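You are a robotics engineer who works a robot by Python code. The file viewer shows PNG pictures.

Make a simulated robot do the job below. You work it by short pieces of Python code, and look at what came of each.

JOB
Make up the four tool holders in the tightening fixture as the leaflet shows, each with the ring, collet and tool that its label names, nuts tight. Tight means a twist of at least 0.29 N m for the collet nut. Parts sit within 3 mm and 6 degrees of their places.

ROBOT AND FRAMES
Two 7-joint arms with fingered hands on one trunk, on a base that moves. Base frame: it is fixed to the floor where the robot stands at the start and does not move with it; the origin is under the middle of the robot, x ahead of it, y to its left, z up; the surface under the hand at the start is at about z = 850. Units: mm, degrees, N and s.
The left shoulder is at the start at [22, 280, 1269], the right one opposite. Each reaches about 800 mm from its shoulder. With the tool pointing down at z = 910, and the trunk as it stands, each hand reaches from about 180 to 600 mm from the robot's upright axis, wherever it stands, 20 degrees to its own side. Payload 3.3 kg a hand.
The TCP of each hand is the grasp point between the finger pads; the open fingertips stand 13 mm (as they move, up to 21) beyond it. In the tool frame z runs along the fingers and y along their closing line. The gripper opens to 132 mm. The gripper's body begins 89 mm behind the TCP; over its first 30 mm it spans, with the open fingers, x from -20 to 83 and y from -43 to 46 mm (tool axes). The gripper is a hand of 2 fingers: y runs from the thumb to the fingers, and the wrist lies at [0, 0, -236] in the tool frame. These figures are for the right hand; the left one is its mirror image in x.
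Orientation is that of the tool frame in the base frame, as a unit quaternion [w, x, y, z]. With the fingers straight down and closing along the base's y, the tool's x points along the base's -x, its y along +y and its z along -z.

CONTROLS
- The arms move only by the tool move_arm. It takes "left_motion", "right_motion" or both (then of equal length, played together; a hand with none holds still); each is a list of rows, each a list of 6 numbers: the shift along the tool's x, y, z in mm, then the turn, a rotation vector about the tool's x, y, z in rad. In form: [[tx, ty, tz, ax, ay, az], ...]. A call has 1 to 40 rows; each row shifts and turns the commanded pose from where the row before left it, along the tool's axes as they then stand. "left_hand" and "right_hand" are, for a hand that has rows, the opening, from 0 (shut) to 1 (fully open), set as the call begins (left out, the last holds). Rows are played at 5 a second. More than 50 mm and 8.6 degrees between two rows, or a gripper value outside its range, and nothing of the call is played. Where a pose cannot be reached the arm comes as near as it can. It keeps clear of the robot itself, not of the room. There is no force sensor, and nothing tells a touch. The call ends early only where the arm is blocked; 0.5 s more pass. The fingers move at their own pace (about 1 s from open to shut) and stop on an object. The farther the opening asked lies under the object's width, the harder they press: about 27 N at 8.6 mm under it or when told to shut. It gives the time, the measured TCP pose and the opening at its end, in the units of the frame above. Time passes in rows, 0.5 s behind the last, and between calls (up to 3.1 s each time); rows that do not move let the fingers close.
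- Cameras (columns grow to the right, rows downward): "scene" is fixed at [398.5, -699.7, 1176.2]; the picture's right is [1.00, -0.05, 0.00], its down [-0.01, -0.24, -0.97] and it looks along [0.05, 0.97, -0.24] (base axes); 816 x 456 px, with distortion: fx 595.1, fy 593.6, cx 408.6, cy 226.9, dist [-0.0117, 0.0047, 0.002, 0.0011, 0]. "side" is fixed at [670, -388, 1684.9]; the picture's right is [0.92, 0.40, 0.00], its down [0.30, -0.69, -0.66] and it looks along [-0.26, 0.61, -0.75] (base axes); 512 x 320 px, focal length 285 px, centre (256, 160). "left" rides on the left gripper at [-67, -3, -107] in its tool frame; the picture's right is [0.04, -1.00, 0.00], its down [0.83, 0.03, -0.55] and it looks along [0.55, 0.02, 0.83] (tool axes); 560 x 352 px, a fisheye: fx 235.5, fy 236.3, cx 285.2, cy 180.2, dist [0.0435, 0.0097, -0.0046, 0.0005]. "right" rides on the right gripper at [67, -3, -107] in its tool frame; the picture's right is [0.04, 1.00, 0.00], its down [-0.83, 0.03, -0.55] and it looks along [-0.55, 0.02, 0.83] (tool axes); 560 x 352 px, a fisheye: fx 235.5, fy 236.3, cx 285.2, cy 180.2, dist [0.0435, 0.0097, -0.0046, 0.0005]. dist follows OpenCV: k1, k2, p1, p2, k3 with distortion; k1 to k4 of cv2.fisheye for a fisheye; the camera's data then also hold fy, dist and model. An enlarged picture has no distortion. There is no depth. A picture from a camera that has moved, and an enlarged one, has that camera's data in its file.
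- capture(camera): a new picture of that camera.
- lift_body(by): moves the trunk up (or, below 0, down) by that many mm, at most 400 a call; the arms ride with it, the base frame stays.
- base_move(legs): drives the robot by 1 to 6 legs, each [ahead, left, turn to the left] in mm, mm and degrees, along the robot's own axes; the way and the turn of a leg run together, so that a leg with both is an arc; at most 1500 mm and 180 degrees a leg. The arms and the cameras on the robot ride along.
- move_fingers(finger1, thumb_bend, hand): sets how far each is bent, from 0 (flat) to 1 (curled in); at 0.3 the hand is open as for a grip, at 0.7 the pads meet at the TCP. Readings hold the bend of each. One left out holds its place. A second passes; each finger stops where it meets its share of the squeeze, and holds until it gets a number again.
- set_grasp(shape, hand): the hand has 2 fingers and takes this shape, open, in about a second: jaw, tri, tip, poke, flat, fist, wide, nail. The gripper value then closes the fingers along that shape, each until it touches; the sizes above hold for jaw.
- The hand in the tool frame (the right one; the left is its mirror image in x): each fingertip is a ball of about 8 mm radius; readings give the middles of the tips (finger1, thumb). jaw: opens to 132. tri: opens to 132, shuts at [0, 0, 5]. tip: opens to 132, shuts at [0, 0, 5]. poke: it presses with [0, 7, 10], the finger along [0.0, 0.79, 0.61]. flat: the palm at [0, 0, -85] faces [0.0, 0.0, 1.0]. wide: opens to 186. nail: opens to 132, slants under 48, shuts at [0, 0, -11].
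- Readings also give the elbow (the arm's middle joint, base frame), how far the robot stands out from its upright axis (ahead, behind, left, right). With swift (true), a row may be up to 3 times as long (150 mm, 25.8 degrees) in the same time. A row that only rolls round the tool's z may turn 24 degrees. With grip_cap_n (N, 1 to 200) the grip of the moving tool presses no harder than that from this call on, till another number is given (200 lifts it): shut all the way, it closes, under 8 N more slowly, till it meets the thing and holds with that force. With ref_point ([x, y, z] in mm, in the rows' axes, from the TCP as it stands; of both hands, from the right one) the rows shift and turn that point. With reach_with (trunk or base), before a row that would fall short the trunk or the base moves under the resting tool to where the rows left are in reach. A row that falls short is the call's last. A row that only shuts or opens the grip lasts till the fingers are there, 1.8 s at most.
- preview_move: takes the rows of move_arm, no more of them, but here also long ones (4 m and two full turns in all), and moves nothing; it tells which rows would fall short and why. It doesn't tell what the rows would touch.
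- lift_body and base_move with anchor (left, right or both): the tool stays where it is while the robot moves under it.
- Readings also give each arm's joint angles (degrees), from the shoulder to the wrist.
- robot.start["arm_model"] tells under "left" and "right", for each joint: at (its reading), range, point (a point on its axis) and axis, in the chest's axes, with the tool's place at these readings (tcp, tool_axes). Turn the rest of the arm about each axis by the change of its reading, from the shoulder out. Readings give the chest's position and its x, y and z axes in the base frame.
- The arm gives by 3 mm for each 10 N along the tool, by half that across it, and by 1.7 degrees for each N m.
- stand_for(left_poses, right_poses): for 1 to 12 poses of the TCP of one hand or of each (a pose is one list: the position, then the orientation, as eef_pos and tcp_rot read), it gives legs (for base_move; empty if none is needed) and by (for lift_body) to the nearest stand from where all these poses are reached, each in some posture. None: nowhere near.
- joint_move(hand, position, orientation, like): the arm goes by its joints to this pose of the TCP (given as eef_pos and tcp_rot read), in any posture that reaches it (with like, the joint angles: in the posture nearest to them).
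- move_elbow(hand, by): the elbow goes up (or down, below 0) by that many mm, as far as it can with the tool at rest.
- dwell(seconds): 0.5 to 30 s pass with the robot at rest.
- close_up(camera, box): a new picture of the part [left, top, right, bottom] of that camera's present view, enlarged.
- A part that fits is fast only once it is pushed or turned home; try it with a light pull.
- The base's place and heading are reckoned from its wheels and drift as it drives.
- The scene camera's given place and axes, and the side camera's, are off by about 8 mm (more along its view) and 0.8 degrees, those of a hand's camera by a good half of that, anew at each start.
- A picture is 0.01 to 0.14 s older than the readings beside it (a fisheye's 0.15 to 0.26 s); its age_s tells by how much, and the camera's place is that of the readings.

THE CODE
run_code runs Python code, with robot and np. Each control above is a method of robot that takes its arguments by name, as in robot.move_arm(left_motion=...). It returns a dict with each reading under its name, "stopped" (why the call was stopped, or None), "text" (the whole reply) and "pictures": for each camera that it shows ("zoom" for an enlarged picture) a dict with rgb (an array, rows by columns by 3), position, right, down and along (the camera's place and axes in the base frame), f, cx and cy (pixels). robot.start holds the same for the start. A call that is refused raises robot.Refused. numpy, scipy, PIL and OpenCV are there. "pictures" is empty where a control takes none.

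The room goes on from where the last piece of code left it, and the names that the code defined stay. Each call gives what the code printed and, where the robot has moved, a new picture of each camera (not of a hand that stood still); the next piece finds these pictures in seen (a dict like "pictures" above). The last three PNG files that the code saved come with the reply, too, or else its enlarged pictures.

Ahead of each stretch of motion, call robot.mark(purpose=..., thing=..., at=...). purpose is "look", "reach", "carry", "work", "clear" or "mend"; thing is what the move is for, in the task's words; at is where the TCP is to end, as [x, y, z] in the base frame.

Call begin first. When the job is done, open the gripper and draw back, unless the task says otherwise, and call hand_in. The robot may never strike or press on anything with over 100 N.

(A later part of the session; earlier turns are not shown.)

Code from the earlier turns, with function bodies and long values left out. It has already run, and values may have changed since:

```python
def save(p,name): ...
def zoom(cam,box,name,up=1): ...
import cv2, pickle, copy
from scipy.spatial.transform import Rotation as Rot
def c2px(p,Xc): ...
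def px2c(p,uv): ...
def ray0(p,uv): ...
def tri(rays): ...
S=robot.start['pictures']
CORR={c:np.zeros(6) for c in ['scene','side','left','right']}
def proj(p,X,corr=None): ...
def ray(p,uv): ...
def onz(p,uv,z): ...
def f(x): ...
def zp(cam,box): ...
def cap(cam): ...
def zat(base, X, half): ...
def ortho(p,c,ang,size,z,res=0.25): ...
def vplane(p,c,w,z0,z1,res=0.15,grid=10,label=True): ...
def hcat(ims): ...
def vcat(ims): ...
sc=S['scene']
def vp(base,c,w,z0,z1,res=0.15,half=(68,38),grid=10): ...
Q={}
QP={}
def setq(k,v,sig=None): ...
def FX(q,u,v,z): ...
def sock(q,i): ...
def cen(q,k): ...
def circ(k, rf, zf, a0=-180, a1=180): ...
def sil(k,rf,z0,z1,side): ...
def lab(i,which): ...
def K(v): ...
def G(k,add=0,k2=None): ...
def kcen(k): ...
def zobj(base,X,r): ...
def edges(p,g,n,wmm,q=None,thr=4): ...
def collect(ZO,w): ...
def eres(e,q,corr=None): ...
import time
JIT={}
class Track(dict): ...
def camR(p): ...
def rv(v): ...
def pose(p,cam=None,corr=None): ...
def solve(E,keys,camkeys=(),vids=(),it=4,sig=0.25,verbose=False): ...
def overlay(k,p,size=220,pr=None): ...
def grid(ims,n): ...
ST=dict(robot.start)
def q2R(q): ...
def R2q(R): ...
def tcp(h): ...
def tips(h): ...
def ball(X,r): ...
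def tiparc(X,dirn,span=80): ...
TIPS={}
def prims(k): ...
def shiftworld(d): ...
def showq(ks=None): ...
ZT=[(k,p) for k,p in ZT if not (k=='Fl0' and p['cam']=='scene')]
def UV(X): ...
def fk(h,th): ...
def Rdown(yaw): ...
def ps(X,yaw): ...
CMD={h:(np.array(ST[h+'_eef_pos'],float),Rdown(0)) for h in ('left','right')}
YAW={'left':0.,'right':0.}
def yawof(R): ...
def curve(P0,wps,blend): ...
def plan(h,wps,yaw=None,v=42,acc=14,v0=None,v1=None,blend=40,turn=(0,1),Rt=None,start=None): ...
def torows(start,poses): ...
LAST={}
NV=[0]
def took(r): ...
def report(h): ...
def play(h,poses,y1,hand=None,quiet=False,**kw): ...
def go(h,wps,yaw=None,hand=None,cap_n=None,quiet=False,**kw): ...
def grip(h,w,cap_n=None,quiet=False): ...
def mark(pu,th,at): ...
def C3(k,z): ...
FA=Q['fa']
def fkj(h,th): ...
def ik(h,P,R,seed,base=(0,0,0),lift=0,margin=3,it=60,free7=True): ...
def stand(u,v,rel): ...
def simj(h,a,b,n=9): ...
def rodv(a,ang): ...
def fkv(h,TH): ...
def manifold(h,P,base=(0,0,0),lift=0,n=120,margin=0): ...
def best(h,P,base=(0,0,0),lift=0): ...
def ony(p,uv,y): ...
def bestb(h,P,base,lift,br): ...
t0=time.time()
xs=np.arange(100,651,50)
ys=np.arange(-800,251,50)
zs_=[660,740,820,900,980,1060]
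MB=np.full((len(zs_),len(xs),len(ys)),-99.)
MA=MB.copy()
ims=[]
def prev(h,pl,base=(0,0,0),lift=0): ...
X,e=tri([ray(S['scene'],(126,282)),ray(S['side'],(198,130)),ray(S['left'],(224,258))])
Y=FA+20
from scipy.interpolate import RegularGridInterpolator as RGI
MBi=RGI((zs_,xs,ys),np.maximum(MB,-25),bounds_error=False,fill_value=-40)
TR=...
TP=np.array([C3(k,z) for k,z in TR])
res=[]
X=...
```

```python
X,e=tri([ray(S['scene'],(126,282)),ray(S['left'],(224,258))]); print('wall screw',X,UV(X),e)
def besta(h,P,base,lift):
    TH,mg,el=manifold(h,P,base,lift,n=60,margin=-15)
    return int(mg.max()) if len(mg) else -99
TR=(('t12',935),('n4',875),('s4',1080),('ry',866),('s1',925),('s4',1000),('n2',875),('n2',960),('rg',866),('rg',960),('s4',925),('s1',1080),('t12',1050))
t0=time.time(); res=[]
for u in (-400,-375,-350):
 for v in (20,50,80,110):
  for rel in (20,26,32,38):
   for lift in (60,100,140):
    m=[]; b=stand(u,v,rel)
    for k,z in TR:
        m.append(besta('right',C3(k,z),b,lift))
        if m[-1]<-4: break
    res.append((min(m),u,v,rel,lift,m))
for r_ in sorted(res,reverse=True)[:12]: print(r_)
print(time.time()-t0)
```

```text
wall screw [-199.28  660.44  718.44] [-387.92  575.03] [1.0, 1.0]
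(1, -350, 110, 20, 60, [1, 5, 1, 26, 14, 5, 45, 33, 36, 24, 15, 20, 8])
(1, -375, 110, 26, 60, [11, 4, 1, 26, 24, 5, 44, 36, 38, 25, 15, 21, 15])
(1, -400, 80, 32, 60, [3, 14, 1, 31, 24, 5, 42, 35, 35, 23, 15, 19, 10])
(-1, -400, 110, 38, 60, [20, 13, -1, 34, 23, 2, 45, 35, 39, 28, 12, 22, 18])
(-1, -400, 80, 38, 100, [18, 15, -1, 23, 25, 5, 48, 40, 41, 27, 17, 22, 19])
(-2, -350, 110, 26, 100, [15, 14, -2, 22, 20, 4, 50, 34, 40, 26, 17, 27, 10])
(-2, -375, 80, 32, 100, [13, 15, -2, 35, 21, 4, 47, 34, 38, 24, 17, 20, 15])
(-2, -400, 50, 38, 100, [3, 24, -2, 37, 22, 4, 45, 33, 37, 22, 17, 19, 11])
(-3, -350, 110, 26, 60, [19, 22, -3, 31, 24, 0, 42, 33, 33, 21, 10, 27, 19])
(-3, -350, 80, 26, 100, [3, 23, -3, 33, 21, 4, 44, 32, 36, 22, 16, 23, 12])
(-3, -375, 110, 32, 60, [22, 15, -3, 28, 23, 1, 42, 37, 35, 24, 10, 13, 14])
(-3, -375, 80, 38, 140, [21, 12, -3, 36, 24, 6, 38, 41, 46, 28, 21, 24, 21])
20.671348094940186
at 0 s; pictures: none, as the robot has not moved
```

```python
mark('reach','tool holder',ST['left_eef_pos'])
r=robot.lift_body(by=125,anchor='left'); took(r); print(r['text'])
CMD['right']=(CMD['right'][0]+[0,0,125],CMD['right'][1])
report('left');report('right')
Y=FA+20
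a=[(C3('h1',1000),Y),(C3('h1',935),Y),(C3('h1',1000),Y),(C3('s4',1000),Y),(C3('s4',950),Y),(C3('s4',1000),Y)]
prev('left',a+[(C3('h2',1000),Y),(C3('h2',935),Y),(C3('h2',1000),Y),(C3('s3',1000),Y),(C3('s3',950),Y),(C3('s3',1000),Y),(C3('h3',1000),Y),(C3('h3',935),Y),(C3('h3',1000),Y),(C3('s2',1000),Y),(C3('s2',950),Y)])
for h in ('left','right'):
    p=cap(h); P,R=tcp(h); print(h,R.T@(p['position']-P),Rot.from_matrix(R.T@camR(p)).as_rotvec(degrees=True))
```

```text
time_s: 2.6
left_eef_pos: [393.1, 410.1, 1126.8]
left_tcp_rot: [0.0, 0.0, 1.0, -0.002]
left_width: 131.8
left_shape: jaw
left_bend: [0.3, 0.3]
left_fingertips: [[-0.2, 73.5, 5.6], [0.2, -74.9, 4.5]]
left_joint angles: [-46.0, 140.7, 22.9, 101.1, -49.3, 25.6, -128.7]
left_elbow: [206.3, 456.2, 1534.2]
right_eef_pos: [282.8, 5.2, 1279.6]
right_tcp_rot: [-0.001, 0.0, 1.0, 0.0]
right_width: 131.9
right_shape: jaw
right_bend: [0.3, 0.3]
right_fingertips: [[0.4, 73.8, 4.9], [0.1, -73.5, 4.4]]
right_joint angles: [129.4, -9.2, -89.0, 89.4, -84.0, 38.7, 101.0]
right_elbow: [240.1, -207.9, 1568.7]
trunk travel left (down, up): [-675.0, 86.0]
robot x, y, heading: [-0.7, -2.3, 0.0]
stands out: [483.0, 280.0, 534.0, 337.0]
chest position: [4.2, 2.0, 1390.7]
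chest axes: [[1.0, 0.0, -0.0046], [0.0, 1.0, -0.002], [0.0046, 0.002, 1.0]]
left t 2.6 pos [ 393.1  410.1 1126.8] err [-0.1  0.4 -0.1] rot err [-0.23  0.    0.  ] w 131.8 j [-46.0, 140.7, 22.9, 101.1, -49.3, 25.6, -128.7] 
right t 2.6 pos [ 282.8    5.2 1279.6] err [-2.6  1.3 -1.2] rot err [0.   0.11 0.  ] w 131.9 j [129.4, -9.2, -89.0, 89.4, -84.0, 38.7, 101.0] 
   left hand would fall short: row 4, 5, 6, 7, 8, 9, 10, 11, 12, 13, 16, 17 (row 4: joint 1, 2 at its end (1 is at the shoulder); short by 253.0 mm and 0.0 degrees; another posture of the arm reaches the last pose; with reach_with the robot looks for a place from which the rows are in reach)
left [ -63.6    -2.23 -106.29] [-26.86  25.55 -84.9 ]
right [  66.31   -1.8  -105.67] [-26.56 -25.66  84.88]
at 3 s; pictures: scene, right, side
```

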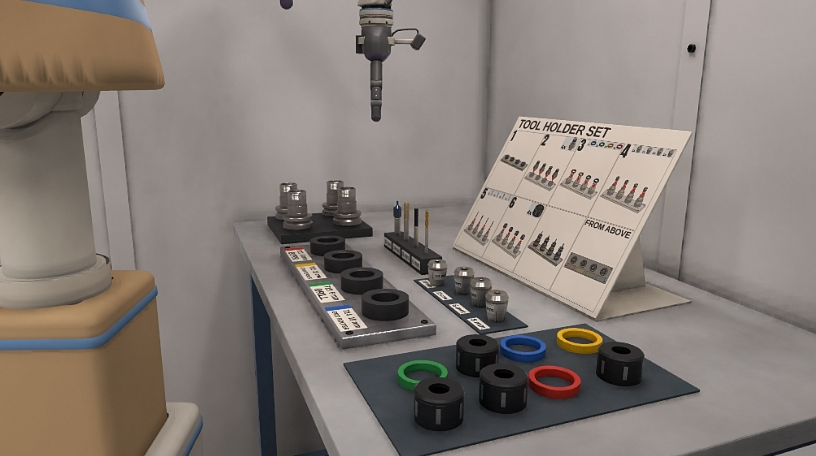

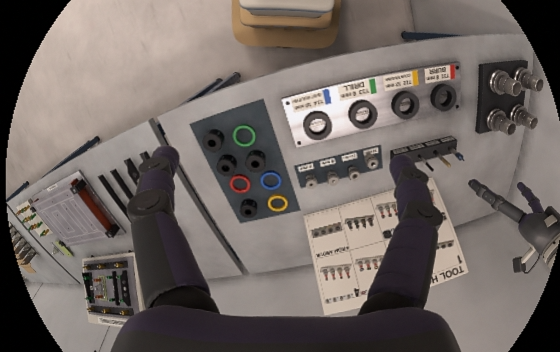

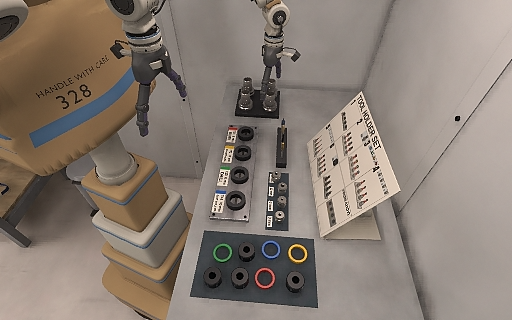

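```python
for Y in (FA+20,FA+45):
 for hk,sk in (('h1','s4'),('h3','s4'),('h3','s1'),('h1','s1'),('h1','s2')):
  for zz in (990,1030):
    print(round(Y),hk,sk,zz,end=''); 
    rows=torows(CMD['left'],[(np.array(P,float),Rdown(y)) for P,y in [(C3(hk,zz),Y),(C3(hk,935),Y),(C3(hk,zz),Y),(C3(sk,zz),Y),(C3(sk,950),Y)]]); r=robot.preview_move(left_motion=rows); print('  ',r['text'].split('\n')[0][:110])
for k,z in (('h1',1000),('h1',935),('h3',1000),('h3',935)):
    TH,mg,el=manifold('left',C3(k,z),lift=123,n=300,margin=0); i=np.argsort(TH[:,0]); print(k,z)
    for j in i[::max(1,len(i)//9)]: print('  ',TH[j].round(),el[j].round())
save(np.zeros((8,8,3),np.uint8),'a.png')
```

```text
39 h1 s4 990   every row is in reach
39 h1 s4 1030   left hand would fall short: row 4, 5 (row 4: joint 1, 2 at its end (1 is at the shoulder); short by 219.0 mm a
39 h3 s4 990   every row is in reach
39 h3 s4 1030   every row is in reach
39 h3 s1 990   every row is in reach
39 h3 s1 1030   every row is in reach
39 h1 s1 990   every row is in reach
39 h1 s1 1030   every row is in reach
39 h1 s2 990   every row is in reach
39 h1 s2 1030   every row is in reach
64 h1 s4 990   every row is in reach
64 h1 s4 1030   left hand would fall short: row 4, 5 (row 4: joint 1, 2 at its end (1 is at the shoulder); short by 221.0 mm a
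64 h3 s4 990   every row is in reach
64 h3 s4 1030   every row is in reach
64 h3 s1 990   every row is in reach
64 h3 s1 1030   every row is in reach
64 h1 s1 990   left hand would fall short: row 5 (row 5: joint 1, 2 at its end (1 is at the shoulder); short by 14.0 mm and 0
64 h1 s1 1030   left hand would fall short: row 5 (row 5: joint 1, 2 at its end (1 is at the shoulder); short by 14.0 mm and 0
64 h1 s2 990   left hand would fall short: row 4, 5 (row 4: joint 1, 2 at its end (1 is at the shoulder); short by 48.0 mm an
64 h1 s2 1030   left hand would fall short: row 5 (row 5: joint 1, 2 at its end (1 is at the shoulder); short by 80.0 mm and 0
h1 1000
   [-62. 145. -43. 106.  24.   8.] [ 234.  463. 1481.]
   [-37. 120. -24. 106. -22.   8.] [ 125.  539. 1483.]
   [-26. 107. -19. 104. -42.   5.] [  81.  561. 1451.]
   [ -0.  95. -28. 102. -61.  -1.] [  47.  572. 1405.]
   [ 49.  92. -72. 101. -66.  -3.] [  40.  573. 1389.]
   [ 82.  15. 104.  99.  80. -10.] [ 292.  383. 1346.]
   [  96.   92. -118.  101.  -68.   -4.] [  36.  573. 1381.]
   [109.  28. 129. 105.  40.   5.] [ 263.  435. 1455.]
   [117.  34. 136. 106.  26.   8.] [ 238.  459. 1478.]
   [127.  43. 145. 106.   7.  10.] [ 197.  492. 1495.]
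h1 935
   [-64. 102.  14.  95. -39.   1.] [  94.  564. 1396.]
   [-62. 105.   8.  96. -34.   2.] [ 104.  561. 1405.]
   [-11.  73.  -4.  89. -74. -17.] [  31.  558. 1301.]
   [ -8.  78. -14.  90. -67. -12.] [  39.  564. 1322.]
   [ 30.  85. -63.  93. -56.  -6.] [  57.  569. 1355.]
   [ 54.  86. -90.  93. -53.  -5.] [  63.  569. 1363.]
   [ 71.  15. 108.  88.  76. -19.] [ 277.  381. 1292.]
   [ 83.  20. 122.  92.  61.  -8.] [ 282.  404. 1342.]
   [ 93.  28. 135.  94.  44.  -1.] [ 271.  434. 1384.]
   [103.  38. 146.  97.  25.   4.] [ 243.  471. 1418.]
h3 1000
   [-66. 133. -50.  86.  33.  20.] [ 196.  509. 1450.]
   [-45.  81.  33.  75. -76.  -3.] [  18.  571. 1355.]
   [-30. 111. -34.  87. -25.  21.] [  88.  558. 1459.]
   [  9.  97. -46.  82. -54.  12.] [  39.  572. 1413.]
   [ 51.  94. -79.  80. -62.   8.] [  29.  573. 1394.]
   [ 77.  35. 101.  72.  83. -10.] [ 238.  469. 1333.]
   [ 95.  39. 117.  80.  61.   9.] [ 232.  484. 1398.]
   [115.  47. 130.  86.  33.  20.] [ 196.  509. 1451.]
   [133.  58. 140.  88.   2.  23.] [ 140.  537. 1472.]
   [162.  75. 147.  85. -38.  18.] [  64.  566. 1442.]
h3 935
   [-64.  99.   7.  75. -34.  16.] [  78.  568. 1389.]
   [-62. 106.  -8.  77. -20.  19.] [ 104.  561. 1404.]
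   [-11.  80. -13.  68. -63.   0.] [  37.  566. 1332.]
   [  3.  85. -38.  70. -55.   6.] [  46.  569. 1351.]
   [ 42.  87. -83.  72. -50.  10.] [  54.  570. 1363.]
   [ 62.  34. 103.  59.  81. -22.] [ 217.  466. 1278.]
   [  74.   87. -118.   73.  -47.   11.] [  58.  570. 1369.]
   [ 82.  41. 128.  69.  58.   4.] [ 221.  490. 1345.]
   [ 89.  45. 135.  73.  48.  11.] [ 212.  501. 1367.]
   [101.  53. 147.  77.  27.  18.] [ 185.  523. 1398.]
at 3 s; pictures: scene, side, a.png
```

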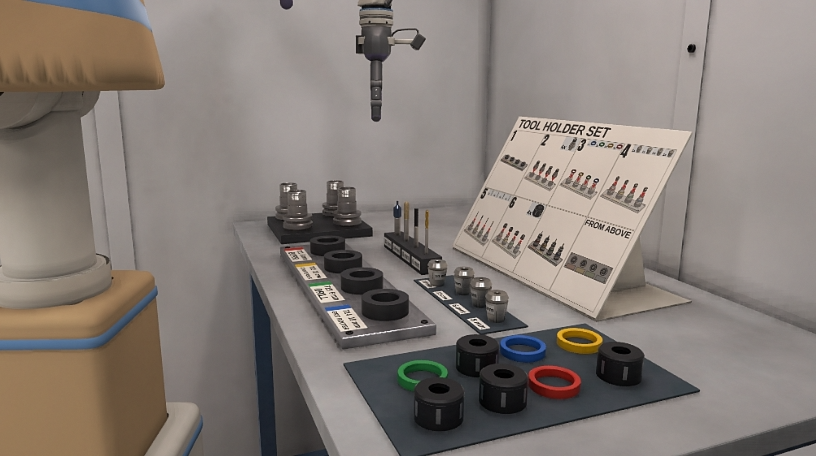

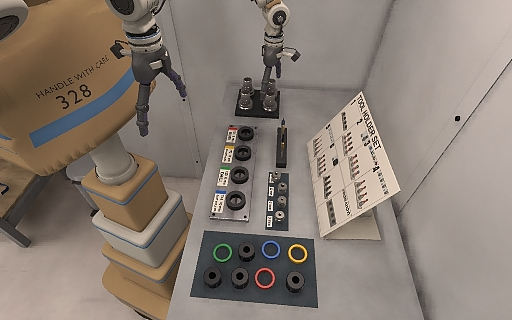

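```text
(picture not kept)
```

```python
Y=FA+20
mark('reach','tool holder',C3('h1',935))
go('left',[C3('h1',1030),C3('h1',980)],yaw=Y,hand=0.53,blend=70,turn=(0,.85))
def camtcp(h):
    p=LAST[h]; P,R=tcp(h); Pc,Rc=CMD[h]
    print('cam in read tool',R.T@(p['position']-P),Rot.from_matrix(R.T@camR(p)).as_rotvec(degrees=True),'in cmd tool',Rc.T@(p['position']-Pc),Rot.from_matrix(Rc.T@camR(p)).as_rotvec(degrees=True))
camtcp('left'); print(ST['left_fingertips'],ST['left_elbow'],ST['chest position'])
```

```text
left t 5.6 pos [217.3 565.7 982.3] err [-4.05  0.29  2.3 ] rot err [ 0.14  0.29 -0.32] w 71.5 j [-15.8, 95.4, -18.2, 102.1, -55.8, -1.9, -129.9] 
Traceback (most recent call last):
  File "code27", line 8, in <module>
    camtcp('left'); print(ST['left_fingertips'],ST['left_elbow'],ST['chest position'])
    ~~~~~~^^^^^^^^
  File "code27", line 6, in camtcp
    p=LAST[h]; P,R=tcp(h); Pc,Rc=CMD[h]
      ~~~~^^^
KeyError: 'left'
at 6 s; pictures: scene, left, side
```

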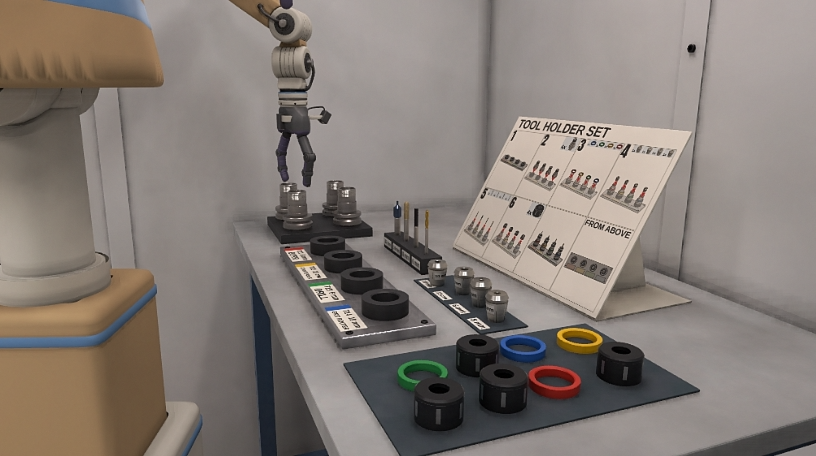

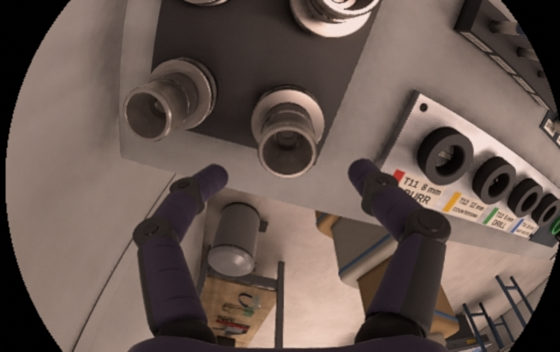

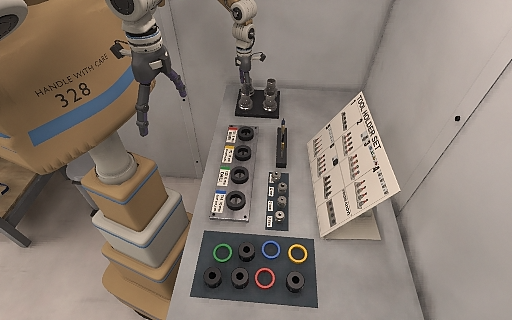

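```python
def look(h):
    p=cap(h); p['vid']=h+str(NV[0]); LAST[h]=p; return p
pl=look('left'); pr_=look('right'); camtcp('left'); print(ST['left_fingertips'],ST['left_elbow'],ST['chest position'])
MNT={'left':np.array([-67,-3,-107.]),'right':np.array([67,-3,-107.])}
MROT={'left':rv([-26.8,25.6,-84.9]),'right':rv([-26.6,-25.6,84.9])}
def tcpc(p):
    h=p['cam']; R=camR(p)@MROT[h].T; return np.array(p['position'])-R@MNT[h],R
print(tcpc(S['left'])[0],tcpc(pl)[0],tcpc(S['right'])[0],tcpc(pr_)[0])
Z1=[(k,zobj(pl,*kcen(k))) for k in 'h1 h3 s1 s2 s3 L1 L2 L3'.split()]+[(k,zobj(pr_,*kcen(k))) for k in 's1 s2 s3 s4 L1 L2 L3 L4 rg rb ry rr n1 n2 n3 n4 h1 h2 h3 h4 c10 c12 c6 c8 t12 t10'.split()]
for w,sg in ((4,2),(2.5,.8),(1.5,.4),(1,.25)):
    E1=collect(Z1,w); JS=np.array([1,1,1,5,5,5.]); solve(E1,[],(),[pl['vid'],pr_['vid']],it=3,sig=sg,verbose=True)
JS=np.array([.08,.08,.08,.4,.4,.4]); print(JIT)
save(grid([overlay(k,p,190) for k,p in Z1[:7]],7),'a.png')
```

```text
cam in read tool [ -66.41   -3.59 -107.18] [-26.56  25.61 -85.16] in cmd tool [ -63.67   -1.74 -109.3 ] [-26.95  25.41 -84.91]
[[0.3, 43.0, 6.8], [-0.1, -44.6, 5.6]] [49.5, 571.4, 1405.0] [3.6, 3.7, 1394.2]
[ 389.83  410.73 1126.22] [217.73 564.69 982.28] [ 283.97    6.41 1153.98] [ 283.49    6.19 1278.47]
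n 1064 median 0.122
n 1068 median 0.071
n 1055 median 0.071
n 1050 median 0.065
{'left2': array([-0.01, -0.09,  0.02,  0.55,  0.87,  2.46]), 'right2': array([-0.05,  0.03, -0.02,  0.85,  0.44, -0.15])}
at 6 s; pictures: a.png
```

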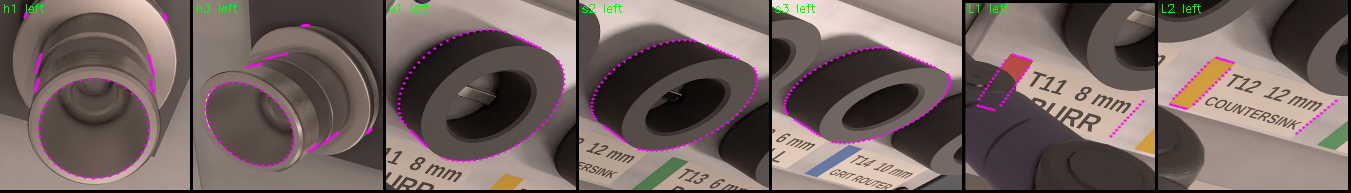

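```python
def tiparc2(k,dirn,span=80):
    def g(q,o,t): return tiparc(np.array([q[k+'X'],q[k+'Y'],q[k+'Z']]),dirn,span)(q,o,t)
    return g
TIP2={}
_prims1=prims
def prims(k):
    if k in TIP2: return [(tiparc2(k,TIP2[k]),16)]
    return _prims1(k)
def fit_tips(h,tag,pics,X0s,dirs,w0=4):
    ks=[tag+'a',tag+'b']; Z=[]
    for k,X,d,ps_ in zip(ks,X0s,dirs,pics):
        Q[k+'X'],Q[k+'Y'],Q[k+'Z']=X; TIP2[k]=d
        for p in ps_: Z.append((k,p if p.get('model') is None and p['f']!=284.7 else zobj(p,X,25)))
    for w,sg in ((w0,2),(2,.6),(1.2,.25)):
        E=collect(Z,w); solve(E,[k+a for k in ks for a in 'XYZ'],it=3,sig=sg)
    return [np.array([Q[k+a] for a in 'XYZ']) for k in ks],Z,E
def hand_in_cam(p,T):
    o,R=pose(p); Rt=R@rv(CORR[p['cam']][:3]).T@MROT[p['cam']].T
    return [Rt.T@(t-o) for t in T]
ims=[]
for h,tag in (('left','L0'),('right','R0')):
    ks=['F%s%d'%(h[0],i) for i in (0,1)]
    T,Z,E=fit_tips(h,'F'+tag,[[p for k,p in ZT if k==kk] for kk in ks],[TIPS[k][0] for k in ks],[TIPS[k][1] for k in ks],2)
    print(h,T,'rel cam',hand_in_cam(S[h],T),np.mean(hand_in_cam(S[h],T),0),[round(float(np.median(abs(eres(e,Q)))),2) for e in E])
P,R=tcpc(pl); X0s=[P+R@np.array(t) for t in ST['left_fingertips']]
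dirs=[R@np.array([0,-.35,.94]),R@np.array([0,.35,.94])]
T,Z,E=fit_tips('left','FL2',[[sc,S['side'],pl]]*2,X0s,dirs)
print(T,np.mean(T,0),'rel cam',hand_in_cam(pl,T),np.mean(hand_in_cam(pl,T),0),[round(float(np.median(abs(eres(e,Q)))),2) for e in E])
print(C3('h1',0))
save(grid([overlay(k,p,200,[(tiparc2(k,TIP2[k],180),12),(ball(T[k[-1]=='b'],18),1)]) for k,p in Z],6),'a.png')
```

```text
left [array([ 393.47,  483.69, 1122.52]), array([ 393.33,  334.9 , 1122.52])] rel cam [array([ 71.76,  77.47, 113.66]), array([ 71.86, -71.32, 113.91])] [ 71.81   3.08 113.78] [0.12, 0.08, 0.06, 0.77, 0.08]
right [array([ 285.55,   77.82, 1150.28]), array([ 285.29,  -70.77, 1150.52])] rel cam [array([-67.07,  77.59, 120.44]), array([-66.73, -71.  , 120.09])] [-66.9    3.29 120.27] [0.12, 0.12, 0.07, 0.04, 0.12, 0.1]
[array([192.76, 598.28, 977.3 ]), array([247.76, 529.66, 975.69])] [220.26 563.97 976.5 ] rel cam [array([ 71.79,  46.57, 113.7 ]), array([ 71.66, -41.38, 114.9 ])] [ 71.73   2.59 114.3 ] [0.32, 0.25, 0.29, 0.5, 0.44, 0.29]
[221.35 565.41   0.  ]
at 6 s; pictures: a.png
```

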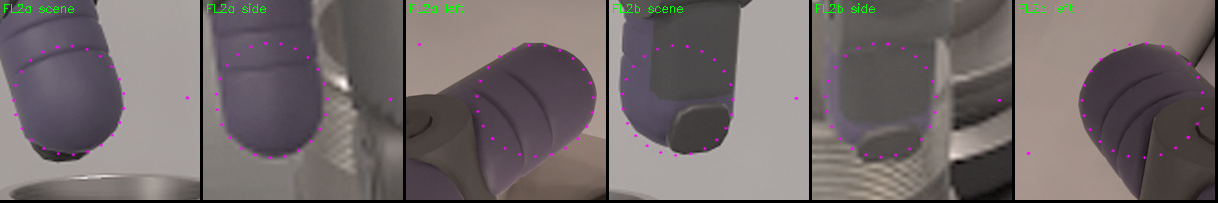

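```python
TC={'left':np.array([71.75,3.3,108.6]),'right':np.array([-66.9,3.8,115.3])}
def truetcp(p):
    o,R=pose(p); h=p['cam']; Rt=R@rv(CORR[h][:3]).T@MROT[h].T; return o+Rt@TC[h],Rt
ERR={'left':np.zeros(3),'right':np.zeros(3)}
def inview(p,k,maxang=62):
    X,r=kcen(k); o,R=pose(p); Xc=(X-o)@R
    if Xc[2]<=0 or np.degrees(np.arccos(Xc[2]/np.linalg.norm(Xc)))>maxang: return False
    u,v=proj(p,X)[0]; return 15<u<545 and 10<v<300
ZV={}
def locate(h,keys,w0=3.5,show=None,free=()):
    global JS
    p=look(h); Z=[(k,zobj(p,*kcen(k))) for k in keys.split() if inview(p,k)]; Z=[z for z in Z if z[1] is not None]
    JS0=JS; JS=np.array([.25,.25,.25,3,3,3.])
    for w,sg in ((w0,1.5),(2,.6),(1.2,.3),(.8,.2)):
        E=collect(Z,w); solve(E,list(free) if w<=2 else [],(),[p['vid']],it=3,sig=sg)
    JS=JS0; ZV[p['vid']]=(Z,E); r=np.concatenate([eres(e,Q) for e in E]); P,R=truetcp(p); ERR[h]=P-CMD[h][0]
    print('loc',[k for k,_ in Z],'n',len(r),'med',np.median(abs(r)).round(2),'jit',JIT[p['vid']],'\n  true',P,'err',ERR[h],'tilt',Rot.from_matrix(R@CMD[h][1].T).as_rotvec(degrees=True))
    if show: save(grid([overlay(k,z,170) for k,z in Z],8),show)
    return p
P,R=truetcp(pl); ERR['left']=P-CMD['left'][0]; print(P,ERR['left'])
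def W(h,X): return np.array(X,float)-ERR[h]
prev('left',[(W('left',C3('h1',935)),Y),(C3('h1',985),Y),(C3('s4',985),Y),(C3('s4',950),Y)])
go('left',[W('left',C3('h1',965)),W('left',C3('h1',935))],blend=10,v=20,acc=8)
pl=locate('left','h1 h3 s1 s2 s3 L2')
save(hcat([zat(sc,C3('h1',930),(50,40))['rgb'],zobj(pl,C3('h1',935),50)['rgb']]),'a.png')
```

```text
[219.82 564.49 982.2 ] [-1.53 -0.92  2.2 ]
   every row is in reach
left t 6.8 pos [219.9 566.4 935.9] err [-2.98  0.07  3.1 ] rot err [ 0.03  0.25 -0.1 ] w 71.5 j [-9.7, 79.2, -14.7, 91.9, -65.9, -11.6, -141.4] 
loc ['h1', 'h3', 's1', 's2', 's3', 'L2'] n 225 med 0.1 jit [ 0.02 -0.1   0.08  1.83  4.23 -0.38] 
  true [220.56 564.86 938.02] err [-2.32 -1.47  5.22] tilt [-0.02  0.19 -0.1 ]
at 7 s; pictures: scene, left, side, a.png
```

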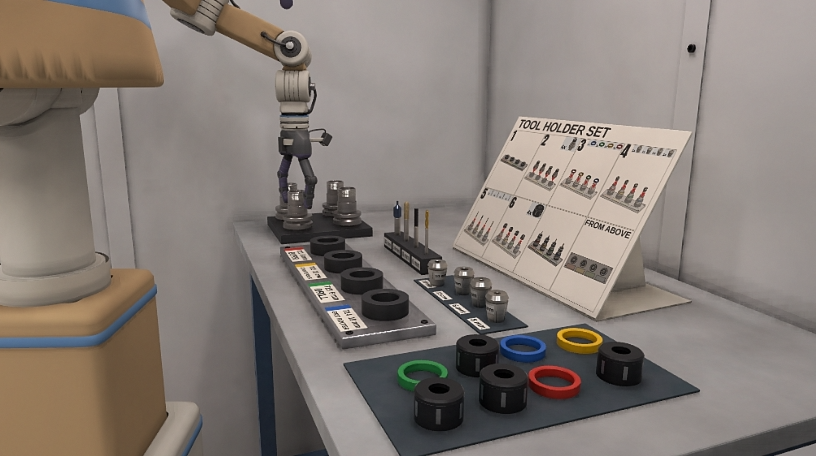

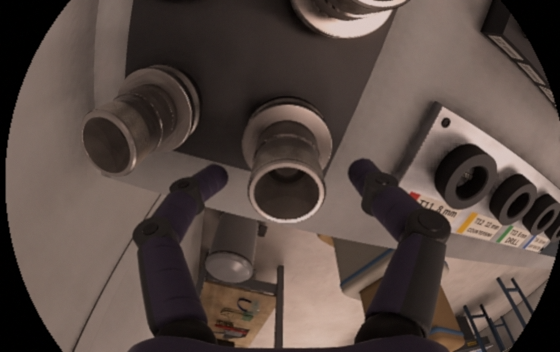

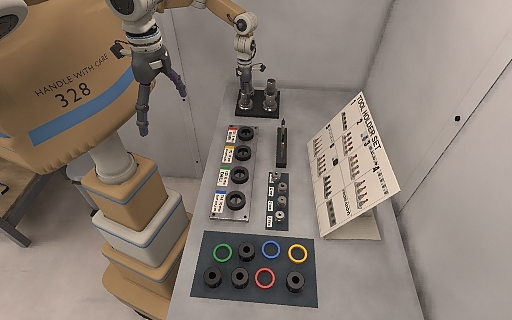

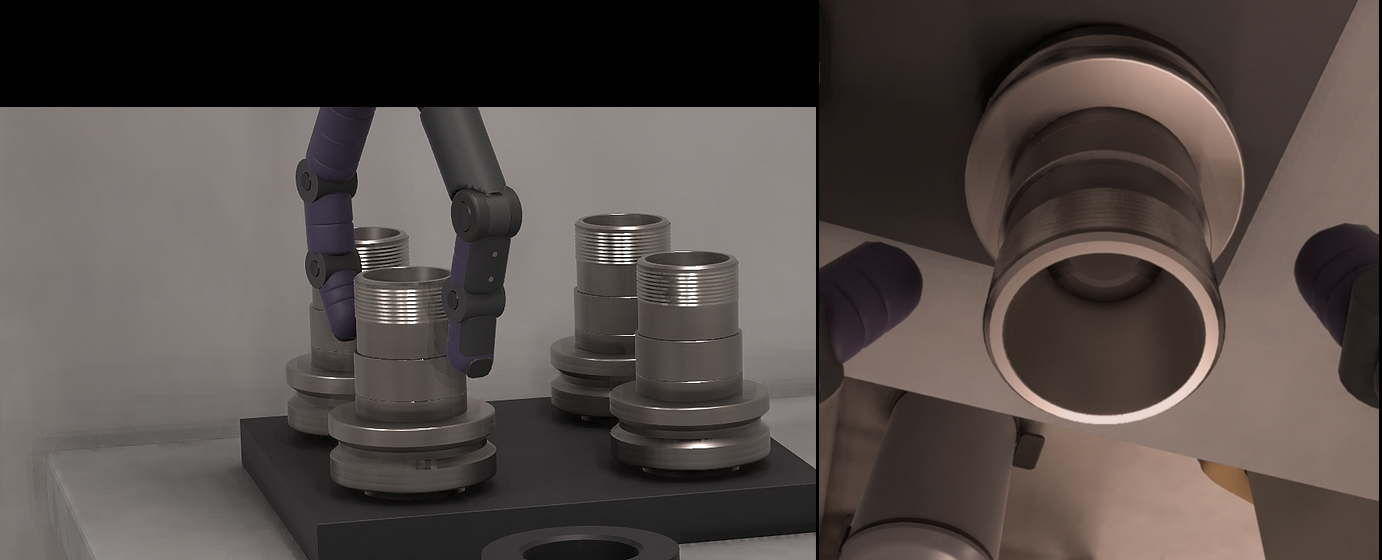

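```python
go('left',[W('left',C3('h1',936))],quiet=True)
grip('left',0.0)
print(ST['left_fingertips'],ST['left_bend'])
mark('carry','tool holder',C3('s4',952))
P=CMD['left'][0]
go('left',[P+[0,0,52]],v=14,acc=5)
print(ST['left_fingertips'],ST['left_bend'])
pl=locate('left','h3 s1 s2 s3 L1 L2 L3')
save(hcat([zat(sc,C3('h1',945),(50,45))['rgb'],zobj(pl,C3('h1',965),55)['rgb']]),'a.png')
```

```text
left t 9.2 pos [218.4 566.6 931.8] err [-5.27 -0.28  1.02] rot err [ 0.03  0.25 -0.1 ] w 34.4 j [-9.2, 78.7, -15.0, 91.4, -65.9, -12.0, -141.9] 
[[0.6, 24.1, 3.6], [0.0, -24.4, 4.2]] [0.61, 0.6]
left t 10.8 pos [219.6 567.9 984.1] err [-4.07  1.02  1.32] rot err [-0.01  0.36 -0.1 ] w 33.4 j [-16.6, 95.9, -17.2, 101.9, -55.9, -1.3, -129.8] 
[[-0.4, 23.7, 5.6], [0.0, -24.4, 4.2]] [0.61, 0.6]
loc ['h3', 's1', 's2', 's3', 'L1', 'L2', 'L3'] n 226 med 0.05 jit [ 0.1  -0.07 -0.02  2.67  0.63  2.21] 
  true [222.6  566.47 984.57] err [-1.08 -0.4   1.79] tilt [ 0.18  0.14 -0.09]
at 11 s; pictures: scene, left, side, a.png
```

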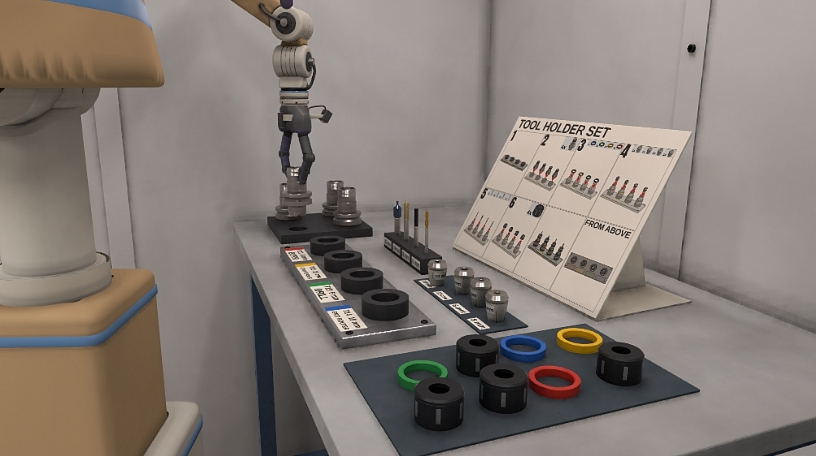

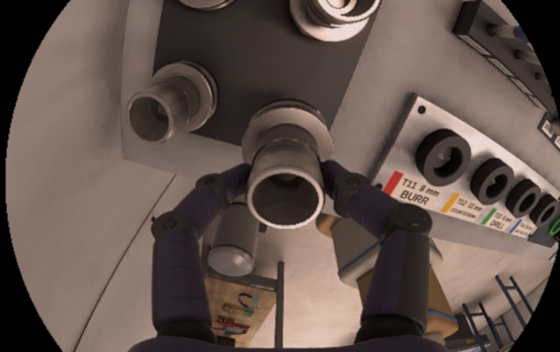

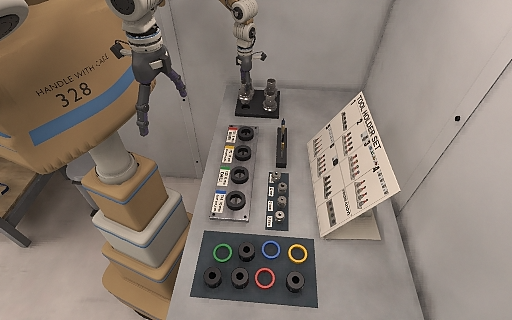

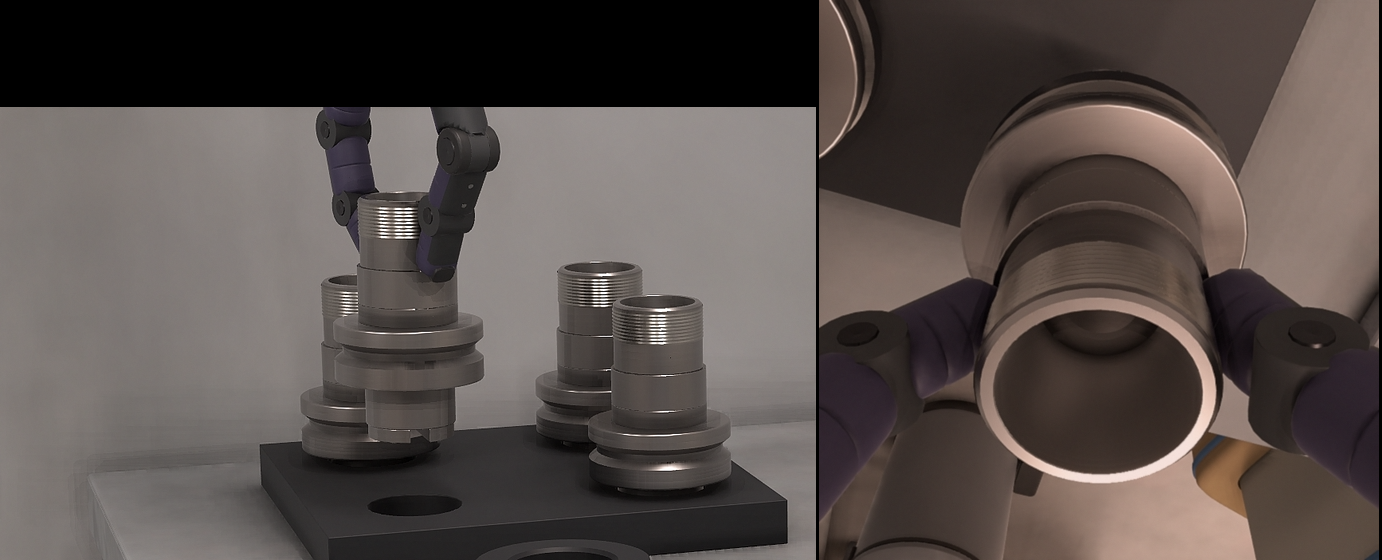

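```python
# a held or tilted solid of revolution: origin (X,Y,Z) on its axis, tilt (A,B) = slope of the axis in x and y
def axis_of(q,k):
    a=np.array([q[k+'A'],q[k+'B'],100.]); return np.array([q[k+'X'],q[k+'Y'],q[k+'Z']]),a/np.linalg.norm(a)
def frame_of(q,k,o):
    c,a=axis_of(q,k); d=o-c; e1=d-a*(d@a); D=np.linalg.norm(e1); e1/=D; return c,a,e1,np.cross(a,e1),D
def tcirc(k,r,z,a0=-180,a1=180):
    def g(q,o,t):
        c,a,e1,e2,D=frame_of(q,k,o); b=np.radians(a0+(a1-a0)*t); return c+a*z+r*(np.cos(b)[:,None]*e1+np.sin(b)[:,None]*e2)
    return g
def tsil(k,r,z0,z1,side,r1=None):
    def g(q,o,t):
        c,a,e1,e2,D=frame_of(q,k,o); rr=r+((r1 if r1 is not None else r)-r)*t; z=z0+(z1-z0)*t
        sl=0 if r1 is None else (r1-r)/(z1-z0); hz=(o-c)@a
        b=side*np.arccos(np.clip((rr+sl*(hz-z))/D,-1,1))
        return c+a*z[:,None]+rr[:,None]*(np.cos(b)[:,None]*e1+np.sin(b)[:,None]*e2)
    return g
def both(k,r,z0,z1,n,r1=None): return [(tsil(k,r,z0,z1,s,r1),n) for s in (1,-1)]
def holder_pr(k,cam,shank=True):
    if cam in('left','right'): return [(tcirc(k,16.4,0),24),(tcirc(k,31.4,-54.6,-60,60),14),(tcirc(k,21,-29.2,-50,50),10)]+both(k,21,-50,-42,4)
    return both(k,21,-52,-32,6)+both(k,19.6,-27,-17,4)+both(k,31.45,-78,-71,4)+both(k,31.45,-60,-55,3)+[(tcirc(k,16.4,0),16)]+(both(k,19,-96,-88,4) if shank else [])
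def fitbody(k,pics,prf,X0,tilt=(0,0),ws=((3,1.5),(2,.6),(1.2,.3),(.8,.2)),show=None,size=260,free='XYZAB',tsig=3):
    for a,v in zip('XYZAB',[*X0,*tilt]): Q[k+a]=float(v)
    QP[k+'A']=(tilt[0],tsig); QP[k+'B']=(tilt[1],tsig)
    for w,sg in ws:
        E=[e for p in pics for g,n in prf(k,p['cam']) for e in [edges(p,g,n,w)] if len(e['t'])>1]
        sd=solve(E,[k+a for a in free],it=3,sig=sg)
    c,a=axis_of(Q,k); print(k,c,'slope%',np.array([Q[k+'A'],Q[k+'B']]),'sd',np.array(list(sd.values())),'med',{p['cam']:round(float(np.median(np.abs(np.concatenate([eres(e,Q) for e in E if e['p'] is p] or [[9]])))),2) for p in pics})
    ims=[overlay(k,p,size,prf(k,p['cam'])) for p in pics]
    if show: save(hcat(ims),show)
    return c,a,ims
Pt,Rt=truetcp(pl); X0=Pt+[-.5,0,19.5]
pics=[zobj(sc,X0-[0,0,50],62),zobj(S['side'],X0-[0,0,50],62),zobj(pl,X0-[0,0,25],55)]
c,a,ims=fitbody('H',pics,holder_pr,X0,size=330,show='a.png')
print('in hand',Rt.T@(c-Pt),Rt.T@a)
b=c-a*100
save(vplane(zat(sc,b,(34,19)),b,60,b[2]-14,b[2]+26,0.06,10),'b.png'); print(b)
```

```text
H [ 222.22  566.89 1002.92] slope% [1.44 0.95] sd [0.07 0.08 0.09 0.13 0.27] med {'scene': 0.16, 'side': 0.22, 'left': 0.2}
in hand [  0.04   0.64 -18.34] [-0.02  0.   -1.  ]
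[220.77 565.94 902.93]
at 11 s; pictures: a.png, b.png
```

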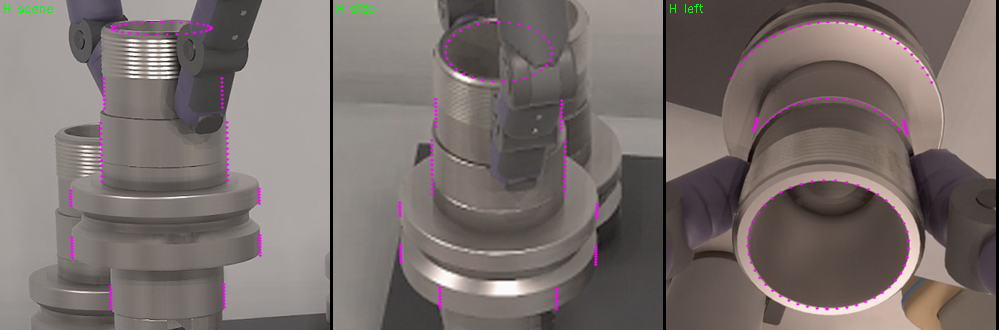

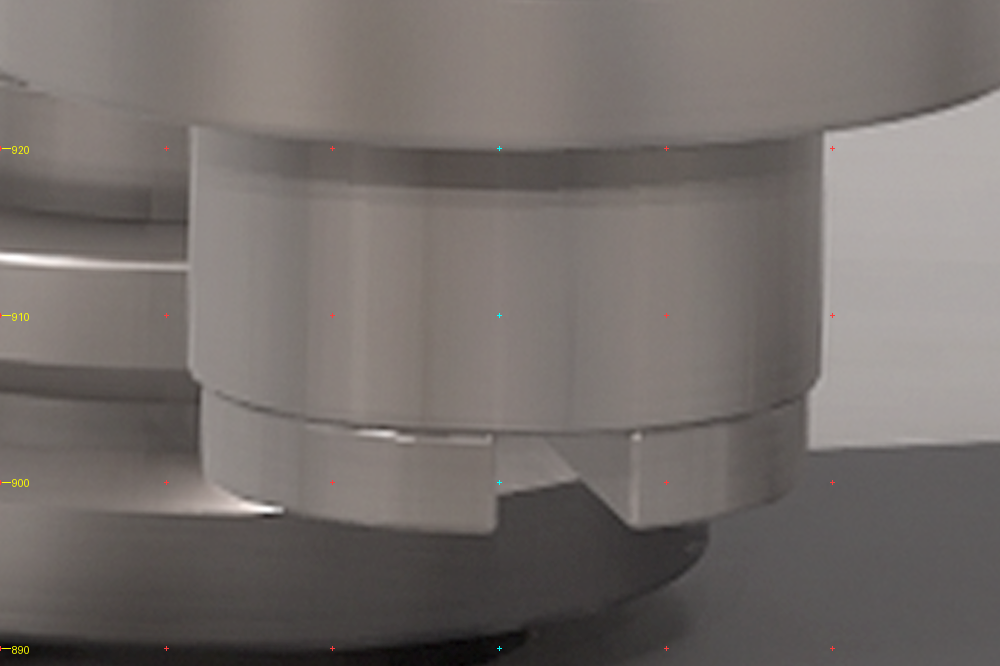

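```python
def check(h,poses):
    r=robot.preview_move(**{h+'_motion':torows(CMD[h],poses[:40])}); t=r['text'].split('\n')[0]
    if 'every row' not in t: print(t[:300]); return False
    return True
P=CMD['left'][0]; e=C3('s4',0)
for wps in ([P+(e-P)*[.15,.15,0]+[0,0,8],np.r_[(e+(P-e)*.1)[:2],992],C3('s4',980)],[P+(e-P)*[.15,.15,0]+[0,0,3],np.r_[(e+(P-e)*.1)[:2],987],C3('s4',980)]):
    poses,y1=plan('left',wps,v=36,acc=9); ok=check('left',poses); print(ok,len(poses))
    if ok: break
```

```text
True 18
at 11 s; pictures: scene, side
```

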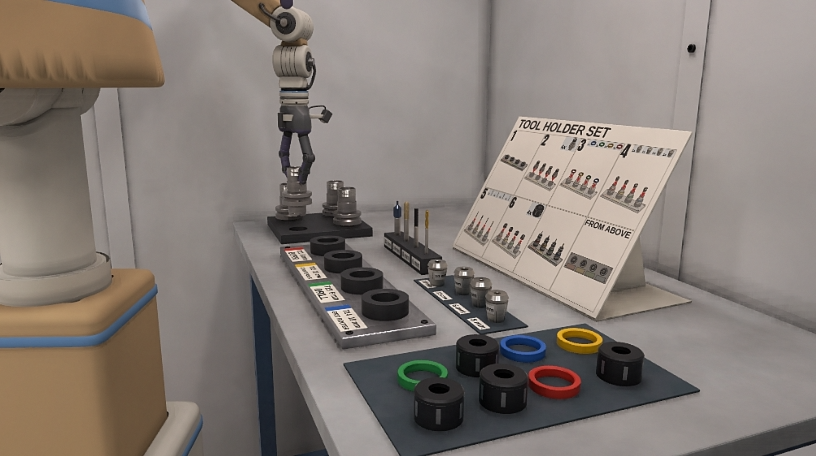

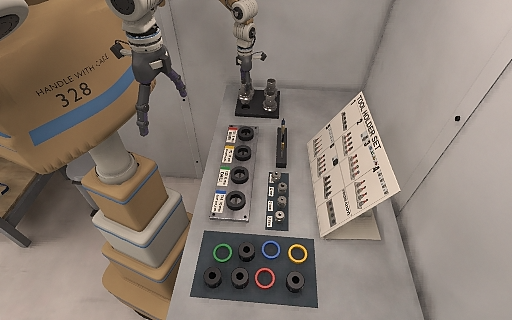

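```python
play('left',poses,y1)
ALL='s1 s2 s3 s4 L1 L2 L3 L4'
pl=locate('left','s1 s2 s3 L2 L3 L4 rg n1 n2 n3 rb c8 c6 c12 c10')
def meas_holder(pl,show='a.png',inhand=(0,0.6,-18.3),shank=True):
    Pt,Rt=truetcp(pl); X0=Pt+Rt@np.array(inhand)
    pics=[zobj(sc,X0-[0,0,55],70),zobj(S['side'],X0-[0,0,55],70),zobj(pl,X0-[0,0,25],55)]
    c,a,ims=fitbody('H',pics,lambda k,cam:holder_pr(k,cam,shank),X0,size=300)
    b=c-a*102.2; print('in hand',Rt.T@(c-Pt),Rt.T@a,'bottom',b)
    save(hcat(ims+[vplane(zat(sc,b,(40,23)),b,60,b[2]-20,b[2]+22,0.14,10)]),show); return c,a,b
c,a,b=meas_holder(pl); print(C3('s4',Q['zs']))
```

```text
left t 15.5 pos [401.7  85.3 981.1] err [-4.21  0.94  1.1 ] rot err [-0.22 -0.08 -0.21] w 33.1 j [84.6, -0.1, -109.2, 70.7, -69.8, 0.9, -69.5] 
loc ['s2', 's3', 'L2', 'L3', 'L4', 'rg', 'n1', 'n2', 'n3', 'rb'] n 317 med 0.06 jit [-0.04 -0.09 -0.    2.16  3.13  0.79] 
  true [404.    84.04 982.  ] err [-1.91 -0.31  2.  ] tilt [-0.2  -0.11 -0.12]
H [403.49  84.35 999.11] slope% [-1.45  1.28] sd [0.06 0.07 0.07 0.12 0.21] med {'scene': 0.09, 'side': 0.3, 'left': 0.1}
in hand [  0.21   0.49 -17.11] [ 0.    0.02 -1.  ] bottom [404.97  83.05 896.93]
[405.91  84.36 888.87]
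at 15 s; pictures: scene, left, side, a.png
```

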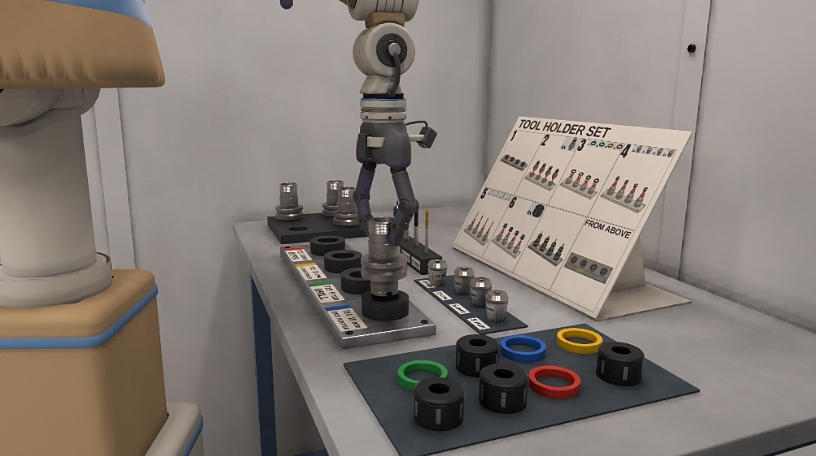

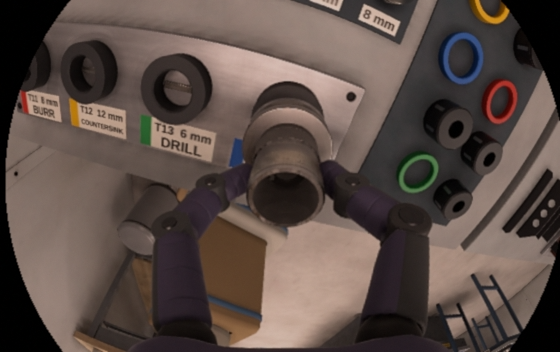

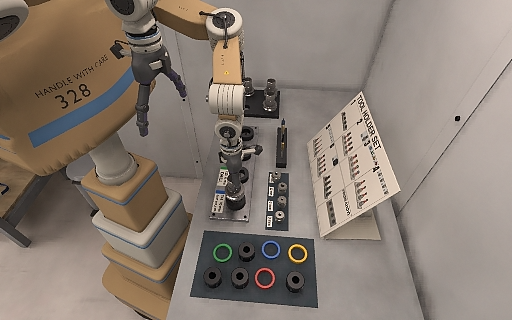

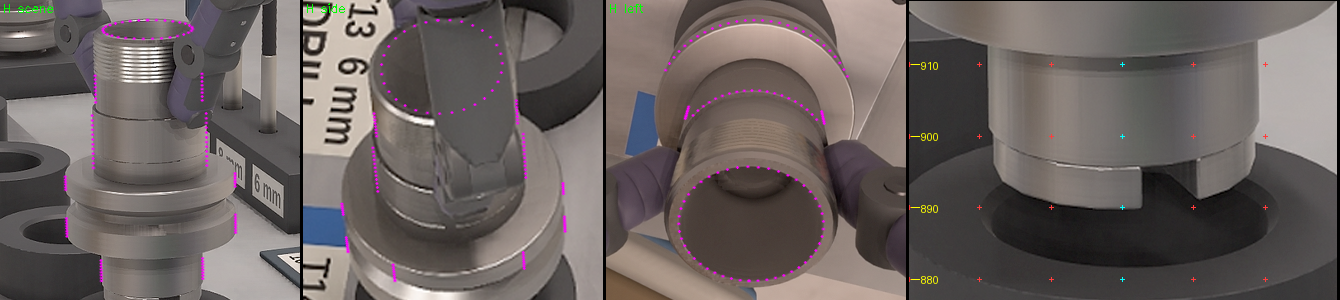

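```python
def tiltof(h): return Rot.from_matrix(CMD[h][1]@Rdown(YAW[h]).T).as_rotvec(degrees=True)
def straighten(h,c,a,p):
    # rotation (deg) that makes axis a upright, and where point c ends after it (turning about the TCP)
    w=np.degrees(np.cross(a,[0,0,1.])); Pt,_=truetcp(p); return w,Pt+rv(w)@(c-Pt)
w,c2=straighten('left',c,a,pl); d=C3('s4',968.3)-c2; print(w,d)
P=CMD['left'][0]
go('left',[P+[d[0],d[1],-5],P+d+[0,0,-2]],yaw=YAW['left']-1.4,Rt=tiltof('left')+w,turn=(0,.18),v=6,acc=2,blend=2)
pl=locate('left','s2 s3 L2 L3 L4 rg n1 n2 n3 rb c8 c6 c12 c10')
c,a,b=meas_holder(pl,shank=False)
```

```text
[ 0.73  0.83 -0.  ] [  2.17   0.22 -30.81]
left t 17.4 pos [404.4  86.  950.1] err [-3.68  1.42  2.91] rot err [ 0.1  -0.06 -0.15] w 33.1 j [81.2, -3.8, -112.9, 61.9, -67.2, 2.5, -74.7] 
loc ['s2', 's3', 'L2', 'L3', 'L4', 'rg', 'n1', 'n2', 'n3', 'rb'] n 308 med 0.06 jit [ 0.09 -0.08  0.02  3.04  2.06  0.76] 
  true [406.96  83.35 952.16] err [-1.12 -1.23  4.97] tilt [ 0.11 -0.09 -0.03]
H [406.57  83.23 969.09] slope% [ 0.94 -0.52] sd [0.08 0.08 0.08 0.16 0.25] med {'scene': 0.15, 'side': 0.37, 'left': 0.18}
in hand [  0.41   0.47 -16.92] [-0.    0.01 -1.  ] bottom [405.61  83.76 866.89]
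at 17 s; pictures: scene, left, side, a.png
```

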